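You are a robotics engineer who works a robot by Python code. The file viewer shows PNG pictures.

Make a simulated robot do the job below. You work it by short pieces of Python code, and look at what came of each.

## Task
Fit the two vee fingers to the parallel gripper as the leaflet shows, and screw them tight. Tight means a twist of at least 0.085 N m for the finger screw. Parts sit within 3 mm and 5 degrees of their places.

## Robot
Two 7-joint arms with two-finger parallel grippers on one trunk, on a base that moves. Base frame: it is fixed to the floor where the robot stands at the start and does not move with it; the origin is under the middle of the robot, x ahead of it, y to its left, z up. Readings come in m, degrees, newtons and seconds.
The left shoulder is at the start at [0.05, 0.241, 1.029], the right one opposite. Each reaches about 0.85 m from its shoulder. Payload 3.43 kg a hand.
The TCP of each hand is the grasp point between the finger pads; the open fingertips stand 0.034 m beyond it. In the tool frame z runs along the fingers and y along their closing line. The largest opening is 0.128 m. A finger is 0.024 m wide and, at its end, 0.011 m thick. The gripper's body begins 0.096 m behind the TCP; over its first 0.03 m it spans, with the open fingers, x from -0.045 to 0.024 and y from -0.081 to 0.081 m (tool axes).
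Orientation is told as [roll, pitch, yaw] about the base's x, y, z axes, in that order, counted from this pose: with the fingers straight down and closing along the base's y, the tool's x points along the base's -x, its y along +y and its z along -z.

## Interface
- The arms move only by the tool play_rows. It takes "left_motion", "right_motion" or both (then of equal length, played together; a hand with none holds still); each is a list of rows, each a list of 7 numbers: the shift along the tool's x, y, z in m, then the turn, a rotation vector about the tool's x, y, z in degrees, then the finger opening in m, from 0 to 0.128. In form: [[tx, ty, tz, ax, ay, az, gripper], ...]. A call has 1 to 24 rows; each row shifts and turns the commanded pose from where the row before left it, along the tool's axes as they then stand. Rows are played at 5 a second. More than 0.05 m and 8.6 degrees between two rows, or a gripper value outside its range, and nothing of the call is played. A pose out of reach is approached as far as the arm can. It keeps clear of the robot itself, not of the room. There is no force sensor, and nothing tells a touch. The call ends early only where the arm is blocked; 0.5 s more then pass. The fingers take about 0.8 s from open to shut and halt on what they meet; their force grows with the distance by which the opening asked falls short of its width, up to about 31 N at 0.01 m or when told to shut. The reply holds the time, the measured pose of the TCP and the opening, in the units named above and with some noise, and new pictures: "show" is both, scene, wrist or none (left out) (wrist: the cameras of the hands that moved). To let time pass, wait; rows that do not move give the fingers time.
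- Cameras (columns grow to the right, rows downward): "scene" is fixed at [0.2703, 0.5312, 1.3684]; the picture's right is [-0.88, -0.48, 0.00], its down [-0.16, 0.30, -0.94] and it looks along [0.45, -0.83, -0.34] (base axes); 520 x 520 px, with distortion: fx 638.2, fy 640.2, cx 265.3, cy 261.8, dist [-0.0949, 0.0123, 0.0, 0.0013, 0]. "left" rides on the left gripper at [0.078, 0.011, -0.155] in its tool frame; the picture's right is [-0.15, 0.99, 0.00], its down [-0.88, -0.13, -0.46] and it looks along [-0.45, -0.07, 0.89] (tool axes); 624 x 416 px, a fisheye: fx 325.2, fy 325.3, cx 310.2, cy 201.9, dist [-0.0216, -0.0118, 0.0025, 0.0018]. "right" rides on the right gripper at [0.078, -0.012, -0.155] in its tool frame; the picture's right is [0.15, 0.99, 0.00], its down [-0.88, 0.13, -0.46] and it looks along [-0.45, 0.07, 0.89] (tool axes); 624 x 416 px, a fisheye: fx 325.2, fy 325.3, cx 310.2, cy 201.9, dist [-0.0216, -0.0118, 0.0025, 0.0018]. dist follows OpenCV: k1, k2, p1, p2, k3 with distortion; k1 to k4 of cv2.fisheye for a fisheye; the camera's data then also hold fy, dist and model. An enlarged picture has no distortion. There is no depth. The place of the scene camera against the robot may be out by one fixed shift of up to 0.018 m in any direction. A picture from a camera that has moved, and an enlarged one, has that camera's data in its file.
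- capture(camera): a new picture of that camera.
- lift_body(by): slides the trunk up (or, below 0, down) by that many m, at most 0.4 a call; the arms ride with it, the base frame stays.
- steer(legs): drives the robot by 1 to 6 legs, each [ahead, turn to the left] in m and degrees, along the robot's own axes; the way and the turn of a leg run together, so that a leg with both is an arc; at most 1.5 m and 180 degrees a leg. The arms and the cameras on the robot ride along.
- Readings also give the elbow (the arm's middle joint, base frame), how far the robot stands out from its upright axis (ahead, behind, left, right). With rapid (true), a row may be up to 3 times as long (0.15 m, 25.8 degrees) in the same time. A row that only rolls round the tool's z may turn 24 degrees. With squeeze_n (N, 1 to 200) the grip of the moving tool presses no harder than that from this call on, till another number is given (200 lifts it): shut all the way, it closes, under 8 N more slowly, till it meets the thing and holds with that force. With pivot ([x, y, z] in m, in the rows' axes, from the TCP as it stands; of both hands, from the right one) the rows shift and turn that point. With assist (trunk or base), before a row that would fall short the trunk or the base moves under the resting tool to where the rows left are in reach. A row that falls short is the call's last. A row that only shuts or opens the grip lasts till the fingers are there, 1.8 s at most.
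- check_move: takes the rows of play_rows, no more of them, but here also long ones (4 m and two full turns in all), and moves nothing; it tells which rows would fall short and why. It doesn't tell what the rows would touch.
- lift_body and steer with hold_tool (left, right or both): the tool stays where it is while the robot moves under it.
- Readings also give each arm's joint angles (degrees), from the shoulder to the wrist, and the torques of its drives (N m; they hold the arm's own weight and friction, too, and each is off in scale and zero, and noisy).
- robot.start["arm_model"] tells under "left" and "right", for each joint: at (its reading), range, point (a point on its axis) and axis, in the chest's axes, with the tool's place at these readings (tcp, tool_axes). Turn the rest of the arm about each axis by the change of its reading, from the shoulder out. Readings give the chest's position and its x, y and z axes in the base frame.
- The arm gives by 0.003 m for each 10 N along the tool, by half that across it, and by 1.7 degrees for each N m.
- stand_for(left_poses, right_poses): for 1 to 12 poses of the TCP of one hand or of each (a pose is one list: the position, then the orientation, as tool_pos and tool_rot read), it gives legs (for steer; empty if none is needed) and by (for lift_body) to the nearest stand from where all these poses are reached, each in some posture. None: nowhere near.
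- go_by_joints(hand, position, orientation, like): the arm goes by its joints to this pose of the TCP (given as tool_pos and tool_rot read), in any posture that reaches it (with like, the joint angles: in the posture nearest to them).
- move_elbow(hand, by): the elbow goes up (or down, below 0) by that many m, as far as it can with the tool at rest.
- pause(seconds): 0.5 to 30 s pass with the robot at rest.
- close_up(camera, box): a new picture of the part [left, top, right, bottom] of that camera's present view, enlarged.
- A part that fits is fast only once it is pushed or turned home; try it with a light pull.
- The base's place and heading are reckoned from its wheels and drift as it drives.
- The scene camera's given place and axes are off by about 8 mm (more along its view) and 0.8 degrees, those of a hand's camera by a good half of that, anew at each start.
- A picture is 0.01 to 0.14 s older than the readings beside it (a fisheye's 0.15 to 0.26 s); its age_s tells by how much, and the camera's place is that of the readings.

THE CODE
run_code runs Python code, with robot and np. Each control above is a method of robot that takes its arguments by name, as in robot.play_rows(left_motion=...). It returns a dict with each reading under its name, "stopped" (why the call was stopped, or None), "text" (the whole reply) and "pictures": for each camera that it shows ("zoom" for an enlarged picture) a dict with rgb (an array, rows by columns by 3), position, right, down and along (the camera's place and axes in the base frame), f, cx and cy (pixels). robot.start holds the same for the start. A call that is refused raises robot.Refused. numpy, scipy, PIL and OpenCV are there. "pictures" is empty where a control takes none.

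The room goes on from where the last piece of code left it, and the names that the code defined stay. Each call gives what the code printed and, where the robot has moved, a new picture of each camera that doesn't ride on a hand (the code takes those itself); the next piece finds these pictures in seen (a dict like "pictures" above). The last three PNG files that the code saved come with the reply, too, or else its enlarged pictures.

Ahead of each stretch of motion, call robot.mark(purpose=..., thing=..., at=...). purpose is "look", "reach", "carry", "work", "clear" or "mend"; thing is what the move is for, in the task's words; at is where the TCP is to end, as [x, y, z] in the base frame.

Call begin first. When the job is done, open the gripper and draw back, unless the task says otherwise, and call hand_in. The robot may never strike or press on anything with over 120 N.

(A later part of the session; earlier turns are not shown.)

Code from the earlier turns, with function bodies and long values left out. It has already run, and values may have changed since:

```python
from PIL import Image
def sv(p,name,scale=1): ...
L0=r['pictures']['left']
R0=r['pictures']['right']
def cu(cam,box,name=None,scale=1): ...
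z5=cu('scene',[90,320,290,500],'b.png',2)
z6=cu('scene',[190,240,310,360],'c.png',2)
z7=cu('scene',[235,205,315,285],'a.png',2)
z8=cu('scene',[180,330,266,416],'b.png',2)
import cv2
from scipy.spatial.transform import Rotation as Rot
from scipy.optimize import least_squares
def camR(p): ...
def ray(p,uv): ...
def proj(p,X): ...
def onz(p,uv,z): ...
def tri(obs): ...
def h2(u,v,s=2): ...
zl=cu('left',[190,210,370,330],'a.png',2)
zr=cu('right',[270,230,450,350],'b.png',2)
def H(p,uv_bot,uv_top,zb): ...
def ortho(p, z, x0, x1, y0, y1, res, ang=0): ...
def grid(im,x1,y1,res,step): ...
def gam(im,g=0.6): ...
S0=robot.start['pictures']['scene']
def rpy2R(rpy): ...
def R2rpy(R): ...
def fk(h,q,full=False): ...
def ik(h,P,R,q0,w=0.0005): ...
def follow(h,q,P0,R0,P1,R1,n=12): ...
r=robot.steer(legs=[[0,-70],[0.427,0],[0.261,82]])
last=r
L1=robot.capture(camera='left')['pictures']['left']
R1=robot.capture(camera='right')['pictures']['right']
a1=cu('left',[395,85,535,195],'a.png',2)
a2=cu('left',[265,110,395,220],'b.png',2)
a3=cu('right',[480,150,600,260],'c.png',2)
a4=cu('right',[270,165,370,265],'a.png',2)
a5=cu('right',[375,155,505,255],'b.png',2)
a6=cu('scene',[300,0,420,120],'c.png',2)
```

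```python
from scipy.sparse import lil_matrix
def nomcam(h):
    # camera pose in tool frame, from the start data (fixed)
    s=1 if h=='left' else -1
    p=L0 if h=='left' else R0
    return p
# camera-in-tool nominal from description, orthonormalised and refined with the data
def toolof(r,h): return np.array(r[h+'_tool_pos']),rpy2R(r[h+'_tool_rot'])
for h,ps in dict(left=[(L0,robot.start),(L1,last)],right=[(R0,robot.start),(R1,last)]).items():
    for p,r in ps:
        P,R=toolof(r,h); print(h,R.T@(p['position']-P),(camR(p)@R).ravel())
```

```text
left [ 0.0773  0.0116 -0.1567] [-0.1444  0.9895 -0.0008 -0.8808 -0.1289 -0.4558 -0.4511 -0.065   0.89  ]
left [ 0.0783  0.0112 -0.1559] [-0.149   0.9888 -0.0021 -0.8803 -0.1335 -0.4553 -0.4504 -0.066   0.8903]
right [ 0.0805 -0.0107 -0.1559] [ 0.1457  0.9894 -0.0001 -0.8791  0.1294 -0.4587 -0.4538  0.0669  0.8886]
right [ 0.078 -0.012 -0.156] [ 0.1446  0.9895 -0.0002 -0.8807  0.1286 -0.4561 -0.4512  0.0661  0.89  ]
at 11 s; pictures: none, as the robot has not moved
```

```python
def orth(M):
    U,_,Vt=np.linalg.svd(M); return U@Vt
CT={}
for h,s in (('left',1),('right',-1)):
    Rc=orth(np.array([[-0.1455*s,0.9894,0],[-0.8805,-0.1295*s,-0.456],[-0.451,-0.0663*s,0.890]]))
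    CT[h]=(np.array([0.078,0.0114*s,-0.1558]),Rc)   # rows: cam axes in tool
def tool_from_cam(p,h):
    t,Rc=CT[h]; R=orth(camR(p)).T@Rc; return np.array(p['position'])-R@t,R
def rv(w): return Rot.from_rotvec(np.radians(w)).as_matrix()
VIEW={}; STN={}; OBS=[]; TOBS=[]
def addview(name,p,h,stn=None,pre=False):
    VIEW[name]=(p,h,stn)
    if h!='scene' and stn not in STN: STN[stn]=dict(h=h,pose=tool_from_cam(p,h),pre=pre)
def obs(view,d,s=2,sig=0.7):
    for k,uv in d.items():
        OBS[:]=[o for o in OBS if not(o[0]==view and o[1]==k)]
        OBS.append((view,k,np.array(h2(uv[0],uv[1],s)),sig))
PAR={'scene':np.zeros(6),'he_left':np.zeros(6),'he_right':np.zeros(6),'drift':np.zeros(3)}
PTS={}; PLANES={}   # plane name -> list of prefixes
def stnpose(stn,PAR=PAR):
    S=STN[stn]; P,R=S['pose']; d=PAR.get('s_'+stn,np.zeros(6))
    P=P+d[:3]/1000; R=rv(d[3:])@R
    if S['pre']:
        D=rv([0,0,PAR['drift'][2]]); P=D@P+np.r_[PAR['drift'][:2]/1000,0]; R=D@R
    return P,R
def camintool(h,PAR=PAR):
    t,Rc=CT[h]; e=PAR['he_'+h]; return t+e[:3]/1000,Rc@rv(e[3:]).T
def campose(view,PAR=PAR):
    p,h,stn=VIEW[view]
    if h=='scene':
        e=PAR['scene']; return np.array(p['position'])+e[:3]/1000,orth(camR(p))@rv(e[3:]).T
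    P,R=stnpose(stn,PAR); t,Rc=camintool(h,PAR); return P+R@t,Rc@R.T
def cal(view):
    p=dict(VIEW[view][0]); c,R=campose(view); p['position']=c; p['right'],p['down'],p['along']=R; return p
def toolcam(view):
    p=dict(VIEW[view][0]); c,R=camintool(VIEW[view][1]); p['position']=c; p['right'],p['down'],p['along']=R; return p
ZP={}  # point -> plane name
TP={}  # tool-fixed points: name -> (station, xyz, sigma mm)
SIGS=[0.5,0.1]
def ba(verbose=True):
    names=sorted({o[1] for o in OBS}); cnt={n:sum(o[1]==n for o in OBS) for n in names}
    names=[n for n in names if cnt[n]>=2 or n in ZP or n in TP]
    for n in names:
        if n not in PTS:
            ob=[(cal(o[0]),o[2]) for o in OBS if o[1]==n]
            if n in TP: P,R=stnpose(TP[n][0]); PTS[n]=P+R@TP[n][1]
            else: PTS[n]=tri(ob)[0] if len(ob)>1 else onz(ob[0][0],ob[0][1],PAR.get('z_'+ZP[n],[870.])[0]/1000)
    for s in STN: PAR.setdefault('s_'+s,np.zeros(6))
    for n in names:
        if n in ZP: PAR.setdefault('z_'+ZP[n],np.array([PTS[n][2]*1000]))
    keys=list(PAR); idx={}; k=0
    for a in keys: idx[a]=slice(k,k+len(PAR[a])); k+=len(PAR[a])
    pi={n:i for i,n in enumerate(names)}; k0=k
    x0=np.r_[np.concatenate([PAR[a] for a in keys]),np.array([PTS[n] for n in names]).ravel()*1000]
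    byv={}
    for o in OBS:
        if o[1] in pi: byv.setdefault(o[0],[]).append(o)
    byv={v:(np.array([pi[o[1]] for o in L]),np.array([o[2] for o in L]),np.array([o[3] for o in L]),[o[1] for o in L]) for v,L in byv.items()}
    zi=[(pi[n],'z_'+ZP[n]) for n in names if n in ZP]
    def f(x,ret=False):
        Pm={a:x[idx[a]] for a in keys}; X=x[k0:].reshape(-1,3)/1000; out=[]; rs={}
        for v,(ii,uv,sg,nn) in byv.items():
            p=VIEW[v][0]; c,R=campose(v,Pm); q=(X[ii]-c)@R.T
            e=np.c_[p['f']*q[:,0]/q[:,2]+p['cx'],p['f']*q[:,1]/q[:,2]+p['cy']]-uv
            rs[v]=dict(zip(nn,e)); out.append((e/sg[:,None]).ravel())
        if ret: return rs
        out.append(Pm['scene']/np.array([15,15,15,1,1,1.])); out.append(Pm['drift']/np.array([15,15,1.5]))
        for h in('left','right'): out.append(Pm['he_'+h]/np.array([3,3,3,.4,.4,.4]))
        for s in STN: out.append(Pm['s_'+s]/np.array([SIGS[0]]*3+[SIGS[1]]*3))
        out.append(np.array([(X[i,2]*1000-Pm[z][0])/0.1 for i,z in zi]))
        for n,(s,xt,sg) in TP.items():
            if n in pi:
                P,R=stnpose(s,Pm); out.append((R.T@(X[pi[n]]-P)-xt)*1000/np.array(sg))
        for fn in EXTRA: out.append(np.atleast_1d(fn(lambda n:X[pi[n]],Pm)))
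        return np.concatenate(out)
    s=least_squares(f,x0,loss='soft_l1',f_scale=2,x_scale='jac',max_nfev=25)
    for a in keys: PAR[a]=s.x[idx[a]].copy()
    for n in names: PTS[n]=s.x[k0:].reshape(-1,3)[pi[n]]/1000
    rs=f(s.x,True); sd=np.sqrt(np.diag(np.linalg.pinv(s.jac.T@s.jac)))
    global SD; SD={a:sd[idx[a]] for a in keys}; SD.update({n:sd[k0+3*pi[n]:k0+3*pi[n]+3] for n in names})
    if verbose:
        for v,d in rs.items():
            e=np.array(list(d.values())); print(v,'n',len(d),'rms %.2f'%np.sqrt((e**2).mean()),{n:np.round(a,1).tolist() for n,a in d.items() if np.hypot(*a)>2})
        for a in keys: print(a,np.round(PAR[a],2),'+-',np.round(SD[a],2))
EXTRA=[]
for n,p in dict(z5=z5,z6=z6,z7=z7,z8=z8,a6=a6).items(): addview(n,p,'scene')
addview('zl',zl,'left','L0',True); addview('zr',zr,'right','R0',True)
for n,p in dict(a1=a1,a2=a2).items(): addview(n,p,'left','L1')
for n,p in dict(a3=a3,a4=a4,a5=a5).items(): addview(n,p,'right','R1')
obs('z5',dict(c1=(657,860),c2=(955,322),c3=(480,252),c4=(60,740),Ao=(532,665),Am=(537,620),Ai=(543,576),Bo=(285,571),Bm=(249,611),G1o=(630,398),G1m=(650,364),G1i=(668,331),s3=(887,653),s4=(904,756),s5=(832,902)))
obs('z8',dict(G1o=(368,699),G1m=(412,619),G1i=(458,542),sc1=(776,526),sc2=(252,448)))
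obs('a1',dict(c1=(982,382),c2=(99,523),Ao=(794,592),Am=(729,621),Bo=(697,839),Bm=(759,832),Bi=(820,825),G1o=(370,723),G1m=(308,736),G2m=(418,854),G2i=(478,845),sc1=(215,636),s1=(527,162),s2=(365,236),s3=(552,368),s4=(698,286),s5=(898,257),s9=(1182,971)))
obs('a3',dict(c1=(981,502),c2=(287,414),c3=(99,789),c4=(724,863),Ao=(779,625),Am=(721,634),Bm=(656,804),Bi=(702,811),G1o=(419,638),G2m=(401,752),G2i=(449,758),sc1=(345,534),sc2=(252,707),s1=(724,222),s2=(577,241),s3=(660,389),s4=(796,359),s5=(947,382),pLo=(69,762),s6=(93,514),s9=(859,983)))
obs('zl',dict(c1=(870,523),c2=(145,738),Ao=(778,703),s1=(399,411),s2=(288,483),s3=(512,541),s4=(606,466),s5=(774,417)))
obs('zr',dict(c1=(865,592),s1=(429,368),s2=(278,409),s3=(475,518),s4=(606,469),s5=(797,462)))
obs('z6',dict(pLo=(358,461),pLi=(421,390),pRi=(568,224),pRo=(620,166),hL=(390,447),hR=(595,214),b1=(602,869),b2=(776,607)))
obs('a2',dict(pLo=(1051,779),pLi=(852,807),pRi=(348,880),pRo=(155,908),hL=(947,782),hR=(253,883),b1=(858,442),b2=(246,535),s6=(1178,353),s7=(180,198),s8=(454,1208),s10=(165,1186),s11=(597,1201)))
obs('a5',dict(pLo=(1050,838),pRo=(256,747),hR=(338,745),b1=(827,471),b2=(285,406),s6=(1088,467),s7=(346,100),s8=(154,1004),s11=(277,1029),c3=(1098,878)))
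for n in ['s1','s2','s3','s4','s5','s6','s7','s8','s9','s11']: ZP[n]='table'
for n in ['c1','c2','c3','c4']: ZP[n]='bscrew'
for n in ['Ao','Am','Ai','Bo','Bm','Bi','G1o','G1m','G1i','G2m','G2i']: ZP[n]='foot'
for n in ['pLo','pLi','pRi','pRo']: ZP[n]='pin'
for n in ['hL','hR']: ZP[n]='jaw'
for n in ['sc1','sc2']: ZP[n]='schead'
ba()
for n in PTS: print(n,PTS[n],np.round(SD[n],1))
```

```text
code15:80: RuntimeWarning: invalid value encountered in sqrt
  rs=f(s.x,True); sd=np.sqrt(np.diag(np.linalg.pinv(s.jac.T@s.jac)))
z5 n 15 rms 8.90 {'c1': [12.9, -3.1], 'c2': [16.0, -3.6], 'c3': [6.1, 0.3], 'Ao': [15.8, 0.7], 'Am': [16.5, 1.0], 'Ai': [-3.9, -1.1], 'Bo': [2.1, -1.7], 'Bm': [15.4, 1.9], 'G1m': [-0.7, -4.7], 'G1i': [-1.7, -1.2], 's3': [16.3, -12.2], 's4': [14.8, -9.7], 's5': [14.5, -11.8]}
z8 n 5 rms 10.97 {'G1o': [-1.5, -1.5], 'G1m': [-2.0, -11.3], 'G1i': [-6.2, -3.6], 'sc1': [28.5, -0.2], 'sc2': [-5.1, 13.3]}
a1 n 18 rms 9.14 {'c1': [14.1, 0.9], 'c2': [12.0, 1.8], 'Ao': [4.1, 0.5], 'Am': [5.5, -0.2], 'Bo': [4.1, 12.1], 'Bm': [6.1, 0.3], 'Bi': [-8.5, -6.6], 'G1o': [7.0, 15.5], 'G1m': [-0.4, 20.2], 'G2m': [-7.4, -6.7], 'G2i': [-7.7, -6.5], 'sc1': [5.7, 5.8], 's1': [12.9, -0.2], 's2': [13.1, 0.4], 's3': [16.6, 0.1], 's4': [16.1, 0.7], 's5': [18.2, -0.4], 's9': [-9.0, -7.2]}
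a3 n 21 rms 5.77 {'c1': [-2.7, 3.5], 'c2': [-1.1, 2.8], 'c3': [4.8, 7.7], 'c4': [1.2, 6.3], 'Ao': [-12.1, 0.4], 'Am': [-10.3, -0.1], 'Bm': [-9.7, -0.0], 'Bi': [1.0, -4.1], 'G1o': [-14.6, 11.8], 'G2m': [-0.2, -5.3], 'G2i': [-0.2, -5.3], 'sc1': [-12.0, 4.4], 'sc2': [-1.0, 11.3], 's1': [3.2, 2.8], 's2': [3.5, 3.4], 's3': [4.7, 4.4], 's4': [2.9, 4.4], 's5': [4.2, 4.4], 'pLo': [-2.4, 0.1], 's6': [0.8, -3.2], 's9': [1.7, -3.7]}
zl n 8 rms 2.92 {'c1': [6.2, -1.8], 'c2': [-2.6, -2.5], 'Ao': [0.3, -4.2], 's1': [-4.0, 0.2], 's2': [-4.2, 0.0], 's4': [2.6, 0.1], 's5': [4.6, 0.8]}
zr n 6 rms 2.76 {'s1': [-5.6, -1.5], 's2': [-6.2, -1.1], 's3': [-2.5, 1.3], 's5': [1.6, 2.2]}
z6 n 8 rms 15.55 {'pLo': [21.1, 14.0], 'pLi': [-0.0, 5.1], 'pRi': [-1.7, 2.8], 'pRo': [19.9, 16.2], 'hL': [0.5, 5.3], 'hR': [21.0, 15.9], 'b1': [30.6, 0.0], 'b2': [29.5, 0.2]}
a2 n 12 rms 15.86 {'pLo': [26.9, -1.8], 'pLi': [-2.9, 31.3], 'pRi': [-2.4, 37.0], 'pRo': [27.0, 0.6], 'hL': [-3.1, 30.7], 'hR': [24.2, 0.6], 'b1': [10.4, 0.4], 'b2': [11.5, 2.5], 's6': [-7.9, -5.7], 's7': [-1.4, -9.1], 's8': [-3.9, -10.5], 's11': [-4.5, -10.2]}
a5 n 10 rms 5.82 {'pLo': [-2.9, -0.2], 'pRo': [-5.7, -0.3], 'hR': [-7.3, -0.6], 'b1': [-9.5, -0.1], 'b2': [-8.3, -0.0], 's6': [0.7, -4.3], 's7': [-3.3, -10.9], 's8': [1.7, -7.3], 's11': [1.6, -7.2], 'c3': [6.1, 11.2]}
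scene [ 0.    0.    0.   -0.    0.09 -0.17] +- [0.   0.   0.   0.01 0.   0.01]
he_left [-1.02  0.54 -1.5  -0.06 -0.07  0.02] +- [0.   0.   0.   0.01 0.01 0.01]
he_right [-0.2  -0.53  0.35  0.01 -0.    0.06] +- [0.   0.   0.   0.01 0.01 0.  ]
drift [-2.67 -0.51 -0.06] +- [0.   0.   0.01]
s_L0 [-0.7   0.64 -0.58  0.11  0.14  0.03] +- [0.   0.   0.   0.   0.01 0.  ]
s_R0 [-0.53 -1.28 -0.66 -0.29  0.21 -0.18] +- [0. 0. 0. 0. 0. 0.]
s_L1 [ 0.89  0.54  1.46  0.07 -0.1  -0.07] +- [0.   0.   0.   0.   0.01 0.01]
s_R1 [ 0.3  -0.3  -0.16 -0.   -0.03 -0.06] +- [0. 0. 0. 0. 0. 0.]
z_foot [870.11] +- [nan]
z_bscrew [866.46] +- [nan]
z_jaw [939.29] +- [0.]
z_pin [943.86] +- [0.]
z_table [854.04] +- [0.]
z_schead [872.97] +- [0.]
Ai [ 0.7033 -0.0652  0.87  ] [0. 0. 0.]
Am [ 0.6831 -0.0517  0.8701] [0. 0. 0.]
Ao [ 0.6741 -0.0353  0.87  ] [0. 0. 0.]
Bi [ 0.7355 -0.0293  0.8958] [0. 0. 0.]
Bm [ 0.7509 -0.0187  0.87  ] [0. 0. 0.]
Bo [ 0.7622 -0.0368  0.8699] [0. 0. 0.]
G1i [0.2703 0.5312 1.3684] [0. 0. 0.]
G1m [ 0.7376 -0.1741  0.8698] [0. 0. 0.]
G1o [ 0.7293 -0.1514  0.8699] [0. 0. 0.]
G2i [ 0.7466 -0.1319  0.8933] [0. 0. 0.]
G2m [ 0.7502 -0.1495  0.8927] [0. 0. 0.]
b1 [ 0.7381 -0.3452  0.8584] [0. 0. 0.]
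b2 [ 0.7649 -0.4765  0.8576] [0. 0. 0.]
c1 [0.612  0.0074 0.8665] [0. 0. 0.]
c2 [ 0.6622 -0.247   0.8669] [0. 0. 0.]
c3 [ 0.8181 -0.2083  0.8662] [0. 0. 0.]
c4 [0.7681 0.045  0.8665] [0. 0. 0.]
hL [ 0.7958 -0.3376  0.9393] [0. 0. 0.]
hR [ 0.8093 -0.4656  0.9394] [0. 0. 0.]
pLi [ 0.8002 -0.3568  0.9438] [0. 0. 0.]
pLo [ 0.7765 -0.3089  0.9473] [0. 0. 0.]
pRi [ 0.8226 -0.4567  0.9438] [0. 0. 0.]
pRo [ 0.8134 -0.4839  0.9438] [0. 0. 0.]
s1 [ 0.5584 -0.1384  0.8539] [0. 0. 0.]
s11 [ 0.9204 -0.3975  0.867 ] [0. 0. 0.]
s2 [ 0.5797 -0.1799  0.8539] [0. 0. 0.]
s3 [ 0.6135 -0.1125  0.8537] [0. 0. 0.]
s4 [ 0.5897 -0.0755  0.8523] [0. 0. 0.]
s5 [ 0.5792 -0.019   0.8533] [0. 0. 0.]
s6 [ 0.7117 -0.2896  0.8672] [0. 0. 0.]
s7 [ 0.6882 -0.4965  0.8549] [0. 0. 0.]
s8 [ 0.9242 -0.4315  0.8656] [0. 0. 0.]
s9 [0.7878 0.1239 0.8745] [0. 0. 0.]
sc1 [ 0.6964 -0.2101  0.8729] [0. 0. 0.]
sc2 [ 0.7696 -0.1847  0.8731] [0. 0. 0.]
at 11 s; pictures: none, as the robot has not moved
```

```python
for a in list(PAR):
    if a.startswith('z_'): del PAR[a]
    else: PAR[a]=PAR[a]*0
PTS.clear()
Z0=dict(table=.848,bscrew=.868,foot=.875,pin=.945,jaw=.94,schead=.879)
def initpts():
    for n in {o[1] for o in OBS}:
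        if n in ZP and n not in PTS:
            o=[o for o in OBS if o[1]==n][-1]; z=PAR['z_'+ZP[n]][0]/1000 if 'z_'+ZP[n] in PAR else Z0[ZP[n]]
            PTS[n]=onz(cal(o[0]),o[2],z)
initpts(); ba()
for n in sorted(PTS): print(n,PTS[n],np.round(SD[n],1))
```

```text
z5 n 15 rms 0.92 {'c3': [2.0, -3.2]}
z8 n 5 rms 2.00 {'sc1': [0.6, -2.6], 'sc2': [-5.3, -0.9]}
a1 n 18 rms 0.93 {'G1m': [2.4, 0.5], 'sc1': [2.5, 0.9]}
a3 n 21 rms 1.33 {'c2': [1.9, 1.0], 'c4': [0.2, -2.6], 'sc1': [1.2, 1.7], 'sc2': [3.6, 2.5], 'pLo': [-5.1, -1.2]}
zl n 8 rms 1.22 {'c2': [-4.0, 1.4]}
zr n 6 rms 0.69 {}
z6 n 8 rms 8.21 {'pLo': [-5.2, 16.2], 'pLi': [-1.0, 13.0], 'pRi': [0.2, 10.8], 'pRo': [0.1, 10.5], 'hL': [-1.2, 14.5], 'hR': [-0.2, 11.9], 'b1': [3.3, 0.3], 'b2': [4.9, 0.5]}
a2 n 12 rms 1.13 {'pLo': [3.8, -0.8]}
a5 n 10 rms 2.83 {'pLo': [-6.9, -2.2], 'pRo': [-6.6, -1.3], 'hR': [-7.2, -1.5]}
scene [-2.83 -3.87  0.09  0.04  0.1  -0.45] +- [ 6.43 10.83  4.25  0.14  0.21  0.27]
he_left [-1.36  2.72 -1.52 -0.26 -0.1  -0.12] +- [2.36 2.65 2.3  0.2  0.21 0.26]
he_right [ 0.08 -0.92  0.54 -0.02 -0.    0.13] +- [2.37 2.65 2.28 0.14 0.17 0.26]
drift [-5.77 -0.46 -0.17] +- [4.45 5.18 0.23]
s_L0 [-1.17  0.73  0.19  0.15  0.15 -0.05] +- [0.9  0.67 0.5  0.13 0.13 0.1 ]
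s_R0 [-0.84 -0.83 -0.27 -0.12  0.22 -0.15] +- [0.72 0.72 0.52 0.12 0.15 0.13]
s_L1 [ 1.29  2.13  0.45  0.32 -0.17  0.05] +- [0.96 1.43 0.56 0.18 0.13 0.1 ]
s_R1 [ 0.43 -0.15  0.09  0.07 -0.08 -0.1 ] +- [0.55 0.5  0.49 0.1  0.1  0.11]
z_foot [874.75] +- [5.37]
z_bscrew [867.25] +- [5.42]
z_jaw [941.05] +- [5.]
z_pin [946.09] +- [4.94]
z_table [848.25] +- [5.56]
z_schead [877.61] +- [5.36]
Ai [ 0.6907 -0.065   0.8748] [3.7 5.6 5.4]
Am [ 0.6816 -0.0484  0.8747] [3.6 5.7 5.4]
Ao [ 0.6718 -0.0317  0.8748] [3.7 5.8 5.4]
Bi [0.7461 0.0034 0.8748] [4.  6.2 5.4]
Bm [ 0.7487 -0.0162  0.8748] [3.9 6.  5.4]
Bo [ 0.7518 -0.0352  0.8747] [3.9 5.8 5.4]
G1i [ 0.7279 -0.1865  0.8747] [3.4 4.6 5.4]
G1m [ 0.7231 -0.1684  0.8747] [3.4 4.8 5.4]
G1o [ 0.7183 -0.1502  0.8746] [3.5 4.9 5.4]
G2i [ 0.757  -0.1059  0.8748] [3.7 5.2 5.4]
G2m [ 0.7607 -0.1248  0.8748] [3.7 5.1 5.4]
b1 [ 0.738  -0.3411  0.8605] [3.2 3.5 5.5]
b2 [ 0.7644 -0.4726  0.8592] [3.2 2.9 5.5]
c1 [0.6103 0.0075 0.8672] [3.7 6.1 5.4]
c2 [ 0.6617 -0.2449  0.8672] [3.1 4.1 5.4]
c3 [ 0.8148 -0.2148  0.8672] [3.8 4.5 5.4]
c4 [0.7633 0.0389 0.8673] [4.2 6.4 5.4]
hL [ 0.7816 -0.3306  0.9411] [3.4 3.6 5. ]
hR [ 0.8091 -0.4664  0.9411] [3.4 3.  5. ]
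pLi [ 0.7855 -0.3497  0.9461] [3.4 3.5 4.9]
pLo [ 0.7779 -0.3094  0.9462] [3.4 3.9 4.9]
pRi [ 0.8055 -0.4479  0.9461] [3.4 3.  4.9]
pRo [ 0.813  -0.4854  0.9461] [3.4 3.  4.9]
s1 [ 0.5587 -0.1341  0.8483] [3.4 4.9 5.6]
s11 [ 0.9377 -0.3839  0.8482] [4.3 3.6 5.6]
s2 [ 0.5801 -0.176   0.8482] [3.2 4.6 5.6]
s3 [ 0.6136 -0.1103  0.8483] [3.4 5.1 5.6]
s4 [ 0.5891 -0.0741  0.8483] [3.5 5.4 5.6]
s5 [ 0.5786 -0.0178  0.8484] [3.7 5.9 5.6]
s6 [ 0.719  -0.2722  0.8482] [3.2 4.  5.6]
s7 [ 0.6941 -0.4884  0.8482] [2.9 2.8 5.6]
s8 [ 0.941  -0.4197  0.8482] [4.3 3.5 5.6]
s9 [0.803  0.1702 0.8482] [4.8 7.8 5.6]
sc1 [ 0.6923 -0.2058  0.8775] [3.3 4.4 5.4]
sc2 [ 0.7623 -0.1896  0.8776] [3.7 4.7 5.4]
at 11 s; pictures: none, as the robot has not moved
```

```python
import time
_ls=least_squares
def least_squares(f,x0,**k):
    if k.get('loss')=='soft_l1':
        s=_ls(f,x0,method='lm',max_nfev=len(x0)*12)
        return _ls(f,s.x,loss='soft_l1',f_scale=3,x_scale='jac',max_nfev=15)
    return _ls(f,x0,**k)
t=time.time(); ba(); print(time.time()-t)
for n in sorted(PTS): print(n,PTS[n],np.round(SD[n],1))
for p in (z5,z6,z7,z8,a1,a2,a3,a5): print(p['f'],p['cx'],p['cy'],p['along'])
```

```text
z5 n 15 rms 0.30 {}
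z8 n 5 rms 0.20 {}
a1 n 18 rms 0.22 {}
a3 n 21 rms 0.29 {}
zl n 8 rms 0.17 {}
zr n 6 rms 0.20 {}
z6 n 8 rms 0.22 {}
a2 n 12 rms 0.21 {}
a5 n 10 rms 0.27 {}
scene [ -0.72 -15.26  -4.81  -0.24   0.17  -0.68] +- [ 6.06 10.23  3.01  0.09  0.13  0.26]
he_left [-1.24  3.13 -0.38  0.07 -0.07 -0.21] +- [2.27 2.49 2.21 0.12 0.15 0.26]
he_right [ 1.07 -2.56  0.2   0.39  0.    0.14] +- [2.31 2.64 2.2  0.11 0.13 0.25]
drift [-9.26 -2.41 -0.83] +- [4.26 4.87 0.17]
s_L0 [-0.13  0.18 -0.01  0.03  0.02  0.02] +- [0.49 0.49 0.49 0.09 0.09 0.09]
s_R0 [ 0.12 -0.19  0.08 -0.03 -0.05 -0.05] +- [0.49 0.49 0.49 0.09 0.09 0.09]
s_L1 [ 0.18 -0.07  0.02 -0.04 -0.03 -0.01] +- [0.49 0.48 0.48 0.09 0.09 0.09]
s_R1 [-0.17  0.09 -0.09  0.01  0.05  0.04] +- [0.49 0.48 0.48 0.09 0.09 0.09]
z_foot [874.86] +- [5.27]
z_bscrew [866.95] +- [5.32]
z_jaw [949.31] +- [4.7]
z_pin [953.98] +- [4.66]
z_table [849.01] +- [5.46]
z_schead [877.56] +- [5.25]
1.530411720275879
Ai [ 0.6876 -0.0771  0.8749] [3.4 5.2 5.3]
Am [ 0.6781 -0.0605  0.8749] [3.4 5.3 5.3]
Ao [ 0.6685 -0.0439  0.8749] [3.4 5.4 5.3]
Bi [ 0.7414 -0.0099  0.8749] [3.7 5.7 5.3]
Bm [ 0.7446 -0.0287  0.8749] [3.6 5.5 5.3]
Bo [ 0.7478 -0.0475  0.8749] [3.6 5.4 5.3]
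G1i [ 0.7245 -0.1989  0.8749] [3.1 4.2 5.3]
G1m [ 0.7195 -0.1802  0.8749] [3.1 4.4 5.3]
G1o [ 0.7143 -0.1619  0.8749] [3.2 4.5 5.3]
G2i [ 0.7527 -0.1171  0.8749] [3.4 4.8 5.3]
G2m [ 0.7565 -0.1357  0.8749] [3.4 4.7 5.3]
b1 [ 0.734  -0.3504  0.8626] [2.9 3.2 5.4]
b2 [ 0.7605 -0.4806  0.8621] [2.8 2.7 5.4]
c1 [ 0.6077 -0.0047  0.8669] [3.5 5.7 5.3]
c2 [ 0.6585 -0.2554  0.867 ] [2.8 3.8 5.3]
c3 [ 0.8103 -0.2244  0.8669] [3.4 4.1 5.3]
c4 [0.7596 0.0262 0.867 ] [3.9 6.  5.3]
hL [ 0.7751 -0.3394  0.9493] [3.  3.3 4.7]
hR [ 0.8023 -0.4736  0.9493] [3.  2.7 4.7]
pLi [ 0.779  -0.3581  0.954 ] [3.  3.2 4.7]
pLo [ 0.7714 -0.3206  0.954 ] [3.  3.4 4.7]
pRi [ 0.7986 -0.4547  0.954 ] [3.  2.8 4.7]
pRo [ 0.8062 -0.4924  0.954 ] [3.  2.7 4.7]
s1 [ 0.5559 -0.1456  0.849 ] [3.1 4.6 5.5]
s11 [ 0.9333 -0.392   0.849 ] [3.9 3.3 5.5]
s2 [ 0.5771 -0.1875  0.849 ] [3.  4.3 5.5]
s3 [ 0.6106 -0.1222  0.849 ] [3.1 4.8 5.5]
s4 [ 0.5863 -0.086   0.849 ] [3.2 5.1 5.5]
s5 [ 0.576 -0.03   0.849] [3.4 5.5 5.5]
s6 [ 0.7156 -0.2816  0.849 ] [2.9 3.6 5.5]
s7 [ 0.6916 -0.4961  0.849 ] [2.6 2.6 5.5]
s8 [ 0.9368 -0.4274  0.849 ] [3.9 3.2 5.5]
s9 [0.7966 0.1523 0.849 ] [4.4 7.2 5.5]
sc1 [ 0.6886 -0.217   0.8776] [3.  4.1 5.3]
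sc2 [ 0.7576 -0.2027  0.8775] [3.2 4.2 5.3]
1624.8 456.5 -123.0 [ 0.4469 -0.8259 -0.3438]
2756.8 326.4 94.6 [ 0.4469 -0.8259 -0.3438]
4142.6 197.1 368.7 [ 0.4469 -0.8259 -0.3438]
3821.1 515.3 -407.8 [ 0.4469 -0.8259 -0.3438]
985.7 -263.5 553.4 [ 0.4554  0.0157 -0.8901]
1485.8 214.3 491.0 [ 0.4554  0.0157 -0.8901]
842.4 -488.7 299.6 [ 0.4331  0.1475 -0.8892]
1254.9 -253.6 297.5 [ 0.4331  0.1475 -0.8892]
at 11 s; pictures: none, as the robot has not moved
```

```python
def T(**k): return tri([(cal(v),h2(*uv)) for v,uv in k.items()])
def frame(o,i):
    e=(i-o); e[2]=0; e/=np.linalg.norm(e); return (o+i)/2,np.array([e,[-e[1],e[0],0],[0,0,1]])
OA,FA=frame(PTS['Ao'],PTS['Ai']); OB,FB=frame(PTS['Bo'],PTS['Bi'])
print('A',OA,np.degrees(np.arctan2(FA[0,1],FA[0,0])),'B',OB,np.degrees(np.arctan2(FB[0,1],FB[0,0])))
d=PTS['pRo']-PTS['pLo']; print('jaws',np.degrees(np.arctan2(d[1],d[0])),np.linalg.norm(d))
for n,k in dict(back_near=dict(a1=(718,673),a3=(779,692),z5=(594,370)),back_far=dict(a1=(737,757),a3=(760,760),z5=(486,372)),
  front_near=dict(a1=(677,691),a3=(741,700),z5=(596,347)),or_near=dict(a1=(631,711),a3=(701,703),z5=(595,322)),or_far=dict(a1=(651,793),a3=(684,771),z5=(496,324)),
  foot_near=dict(a1=(823,535),a3=(821,587),z5=(586,695)),or_low=dict(a1=(572,683),a3=(613,652))).items():
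    X,e=T(**k); print(n,np.round(FA@(X-OA)*1000,1),np.round(np.array(e)*1000,2))
X,e=T(a1=(1021,833),a3=(921,873),z5=(200,529)); print('B front near',np.round(FB@(X-OB)*1000,1),e)
X,e=T(a1=(979,837),a3=(890,872),z5=(223,503)); print('B back near',np.round(FB@(X-OB)*1000,1),e)
# own finger profile: side face x=+0.012 in the tool frame, from the left camera
tc=toolcam('a1')
for uv in [(90,735),(128,722),(160,716),(200,725),(260,780),(330,850),(370,868),(455,870),(540,925),(650,1030),(800,1140),(920,1245)]:
    o,d=ray(tc,h2(*uv)); print(uv,np.round((o+d*(0.012-o[0])/d[0])*1000,1))
```

```text
A [ 0.678  -0.0605  0.8749] -60.15682162655644 B [ 0.7446 -0.0287  0.8749] 99.66191333303932
jaws -78.5369270959214 0.17527716849460348
back_near [ 30.4 -13.8  54.3] [0.18 0.26 0.32]
back_far [30.1 13.5 54.3] [0.35 0.33 0.11]
front_near [ 41.9 -13.6  54.4] [0.38 0.77 0.46]
or_near [ 54.3 -13.5  54.1] [0.3  0.25 0.55]
or_far [54.3 13.  54.5] [0.39 0.39 0.19]
foot_near [-30.3 -13.4  -0.6] [0.45 0.16 0.61]
or_low [ 53.7 -12.5  18.3] [0.64 0.64]
B front near [41.8 13.9 53.7] [0.00045599563675535737, 0.00035719034764748585, 0.0001192568733406481]
B back near [30.3 13.4 53.7] [0.00028099377631834695, 0.00046377223357889374, 0.00019866986400761364]
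(90, 735) [12.  67.  35.1]
(128, 722) [12.  71.4 37.5]
(160, 716) [12.  74.7 38. ]
(200, 725) [12.  77.3 33.6]
(260, 780) [12.  77.  16.2]
(330, 850) [12.  76.3 -2.1]
(370, 868) [12.  77.7 -6.8]
(455, 870) [12.  83.2 -9.4]
(540, 925) [ 12.   84.2 -21.3]
(650, 1030) [ 12.   82.8 -39.2]
(800, 1140) [ 12.   83.4 -54.6]
(920, 1245) [ 12.   82.9 -66.2]
at 11 s; pictures: none, as the robot has not moved
```

```python
CMD={'left':STN['L1']['pose'],'right':STN['R1']['pose']}; GR={'left':0.128,'right':0.128}
def yawR(y): return rpy2R([0,0,y])
def rows_from(P,R,poses):
    rows=[]
    for P1,R1,g in poses:
        rows.append([*map(float,R.T@(P1-P)),*map(float,np.degrees(Rot.from_matrix(R.T@R1).as_rotvec())),float(g)]); P,R=P1,R1
    return rows
def ease(n,a=0.25):
    t=(np.arange(n)+.5)/n; w=np.minimum(1,np.minimum(t,1-t)/a+0.15) if a>0 else np.ones(n); return np.cumsum(w)/w.sum()
def path(h,pts,R1=None,g=None,vmax=0.04,wmax=8.0,n=None,rspan=(0,1),gspan=(0,1),a=0.25,rvec=None):
    """smooth path through corner points (rounded), with turning and opening on the way"""
    P0,R0=CMD[h]; R1=R0 if R1 is None else R1; g0=GR[h]; g=g0 if g is None else g
    Q=np.array([P0]+[np.array(p,float) for p in pts])
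    for _ in range(3 if len(Q)>2 else 0):
        N=[Q[0]]
        for i in range(1,len(Q)-1):
            la=np.linalg.norm(Q[i-1]-Q[i]); lb=np.linalg.norm(Q[i+1]-Q[i]); c=min(.25*la,.25*lb,0.03)
            N+= [Q[i]+(Q[i-1]-Q[i])*c/max(la,1e-9),Q[i]+(Q[i+1]-Q[i])*c/max(lb,1e-9)]
        Q=np.array(N+[Q[-1]])
    s=np.r_[0,np.cumsum(np.linalg.norm(np.diff(Q,axis=0),axis=1))]+np.arange(len(Q))*1e-12
    w=Rot.from_matrix(R1@R0.T).as_rotvec() if rvec is None else np.radians(rvec)
    for m in ([n] if n else range(1,200)):
        ts=ease(m,a); out=[]
        for t in ts:
            P=np.array([np.interp(t*s[-1],s,Q[:,k]) for k in range(3)])
            tr=np.clip((t-rspan[0])/(rspan[1]-rspan[0]),0,1); tg=np.clip((t-gspan[0])/(gspan[1]-gspan[0]),0,1)
            out.append((P,Rot.from_rotvec(w*tr).as_matrix()@R0,g0+(g-g0)*tg))
        rw=np.array(rows_from(P0,R0,out))
        if n or (np.linalg.norm(rw[:,:3],axis=1).max()<=vmax and np.linalg.norm(rw[:,3:6],axis=1).max()<=wmax): return out
LOG=[]
def play(h,poses,quiet=False,**k):
    global last
    for i in range(0,len(poses),24):
        ch=poses[i:i+24]; rows=rows_from(*CMD[h],ch)
        r=robot.play_rows(**{h+'_motion':rows},**k); last=r; LOG.append({a:b for a,b in r.items() if a!='pictures'})
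        CMD[h]=(ch[-1][0],ch[-1][1]); GR[h]=ch[-1][2]
        extra={a:b for a,b in r.items() if a not in robot.start and a!='pictures'}
        if r['stopped'] or extra: print('STOP',r['stopped'],extra); break
    if not quiet: rep(h)
    return r
def rep(h):
    r=last; print(h,'t',r['time_s'],'pos',r[h+'_tool_pos'],'rot',r[h+'_tool_rot'],'w',r[h+'_gripper_width'],'q',r[h+'_joint angles'],'tq',r[h+'_joint torques'],'chest',r['chest position'])
def check(h,poses):
    rows=rows_from(*CMD[h],poses[:24]); return robot.check_move(**{h+'_motion':rows})['text']
def meas(h,show=True):
    p=robot.capture(camera=h)['pictures'][h]; P,R=tool_from_cam(p,h)
    if show: print(h,'cam-derived',P,np.round(R2rpy(R),2),'minus cmd mm',np.round((P-CMD[h][0])*1000,2),'deg',np.round(np.degrees(Rot.from_matrix(R@CMD[h][1].T).as_rotvec()),2))
    return p,P,R
gA=OA+FA[0]*0.037+np.array([0,0,0.048]); yA=np.degrees(np.arctan2(FA[0,1],FA[0,0]))+180
pre=gA+[0,0,0.075]
ps=path('left',[pre+[0,-0.01,0.07],pre],yawR(yA),0.056,vmax=.045,rspan=(0,.93))
print(len(ps),gA,yA,check('left',ps))
```

```text
18 [ 0.6964 -0.0926  0.9229] 119.84317837344355 every row is in reach
at 11 s; pictures: scene
```

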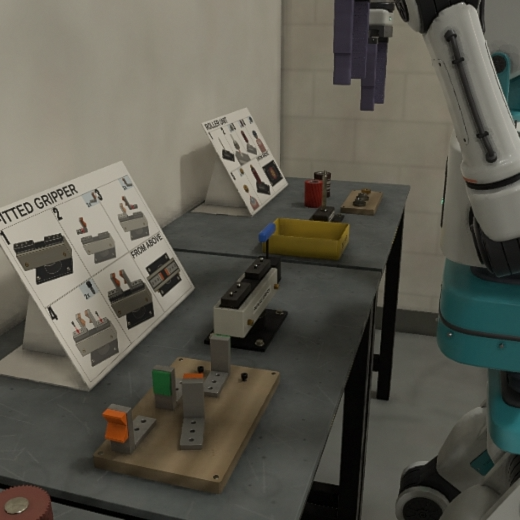

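```python
robot.mark(purpose='reach',thing='first vee finger',at=gA.tolist())
play('left',ps)
p,P,R=meas('left'); sv(p,'a.png',1.5)
```

```text
STOP None {"left joints allow a turn about the tool's z of": [130.0, -210.0]}
left t 15.4 pos [0.6957, -0.0936, 0.998] rot [0.0, 0.0, 119.9] w 0.0598 q [133.7, 64.5, -125.9, 100.4, -72.0, 91.3, -40.1] tq [6.76, -6.18, 9.25, -1.7, 0.03, -0.11, -0.02] chest [0.339, -0.5424, 1.1262]
left cam-derived [ 0.6947 -0.092   0.9975] [  0.02   0.16 119.83] minus cmd mm [-1.77  0.64 -0.39] deg [-0.15 -0.06 -0.01]
at 15 s; pictures: scene, a.png
```

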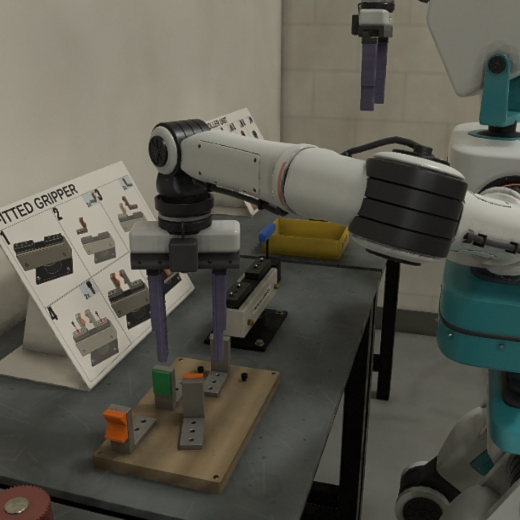

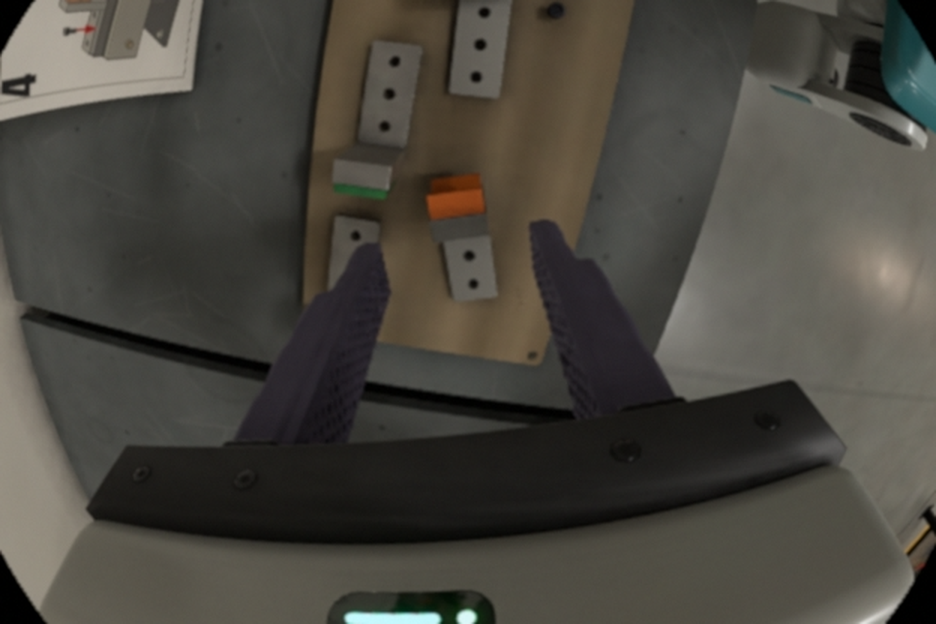

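```python
def play(h,poses,quiet=False,**k):
    global last
    for i in range(0,len(poses),24):
        ch=poses[i:i+24]; rows=rows_from(*CMD[h],ch)
        r=robot.play_rows(**{h+'_motion':rows},**k); last=r; LOG.append({a:b for a,b in r.items() if a!='pictures'})
        CMD[h]=(ch[-1][0],ch[-1][1]); GR[h]=ch[-1][2]
        extra={a:b for a,b in r.items() if a not in robot.start and a!='pictures' and 'joints allow' not in a}
        if r['stopped'] or extra: print('STOP',r['stopped'],extra); raise RuntimeError('stopped: '+r['text'])
    if not quiet: rep(h)
    return r
def calp(p,h):
    p=dict(p)
    if h=='scene':
        e=PAR['scene']; c,R=np.array(p['position'])+e[:3]/1000,orth(camR(p))@rv(e[3:]).T
    else:
        P,Rt=tool_from_cam(p,h); t,Rc=camintool(h); c,R=P+Rt@t,Rc@Rt.T
    p['position']=c; p['right'],p['down'],p['along']=R; return p
def look(h,X,half,name=None,scale=2):
    p=S0 if h=='scene' else robot.capture(camera=h)['pictures'][h]
    u,v=proj(calp(p,h),X)[0]; Hh,W=p['rgb'].shape[:2]
    u=np.clip(u,half,W-half); v=np.clip(v,half,Hh-half)
    return cu(h,[int(round(u-half)),int(round(v-half)),int(round(u+half)),int(round(v+half))],name,scale)
def annot(pc,pts,name,scale=2,g=0.7,lines=()):
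    im=np.array(Image.fromarray(gam(pc['rgb'],g)).resize((pc['rgb'].shape[1]*scale,pc['rgb'].shape[0]*scale),Image.LANCZOS))
    for n,X in pts.items():
        if (X-pc['position'])@pc['along']<=0: continue
        u,v=(proj(pc,X)[0]+.5)*scale-.5
        if 0<=u<im.shape[1] and 0<=v<im.shape[0]:
            cv2.drawMarker(im,(int(round(u)),int(round(v))),(0,255,255),cv2.MARKER_CROSS,9,1); cv2.putText(im,n,(int(u)+14,int(v)-10),0,.45,(255,255,0),1)
    for Ln in lines:
        uv=(proj(pc,Ln)+.5)*scale-.5; cv2.polylines(im,[np.round(uv*16).astype(np.int32)],False,(0,255,0),1,cv2.LINE_AA,4)
    sv(im,name)
b1=cu('left',[215,100,395,260]); addview('b1',b1,'left','L2'); annot(cal('b1'),PTS,'a.png')
b2=cu('left',[225,0,405,130]); addview('b2',b2,'left','L2'); annot(cal('b2'),PTS,'b.png')
b3=cu('scene',[135,300,255,420]); addview('b3',b3,'scene')
P,R=stnpose('L2'); w=0.056
annot(cal('b3'),{f'{sx}{sy}':P+R@np.array([.012*sx,sy*w/2,.034]) for sx in(-1,1) for sy in(-1,1)},'c.png')
```

```text
at 15 s; pictures: a.png, b.png, c.png
```

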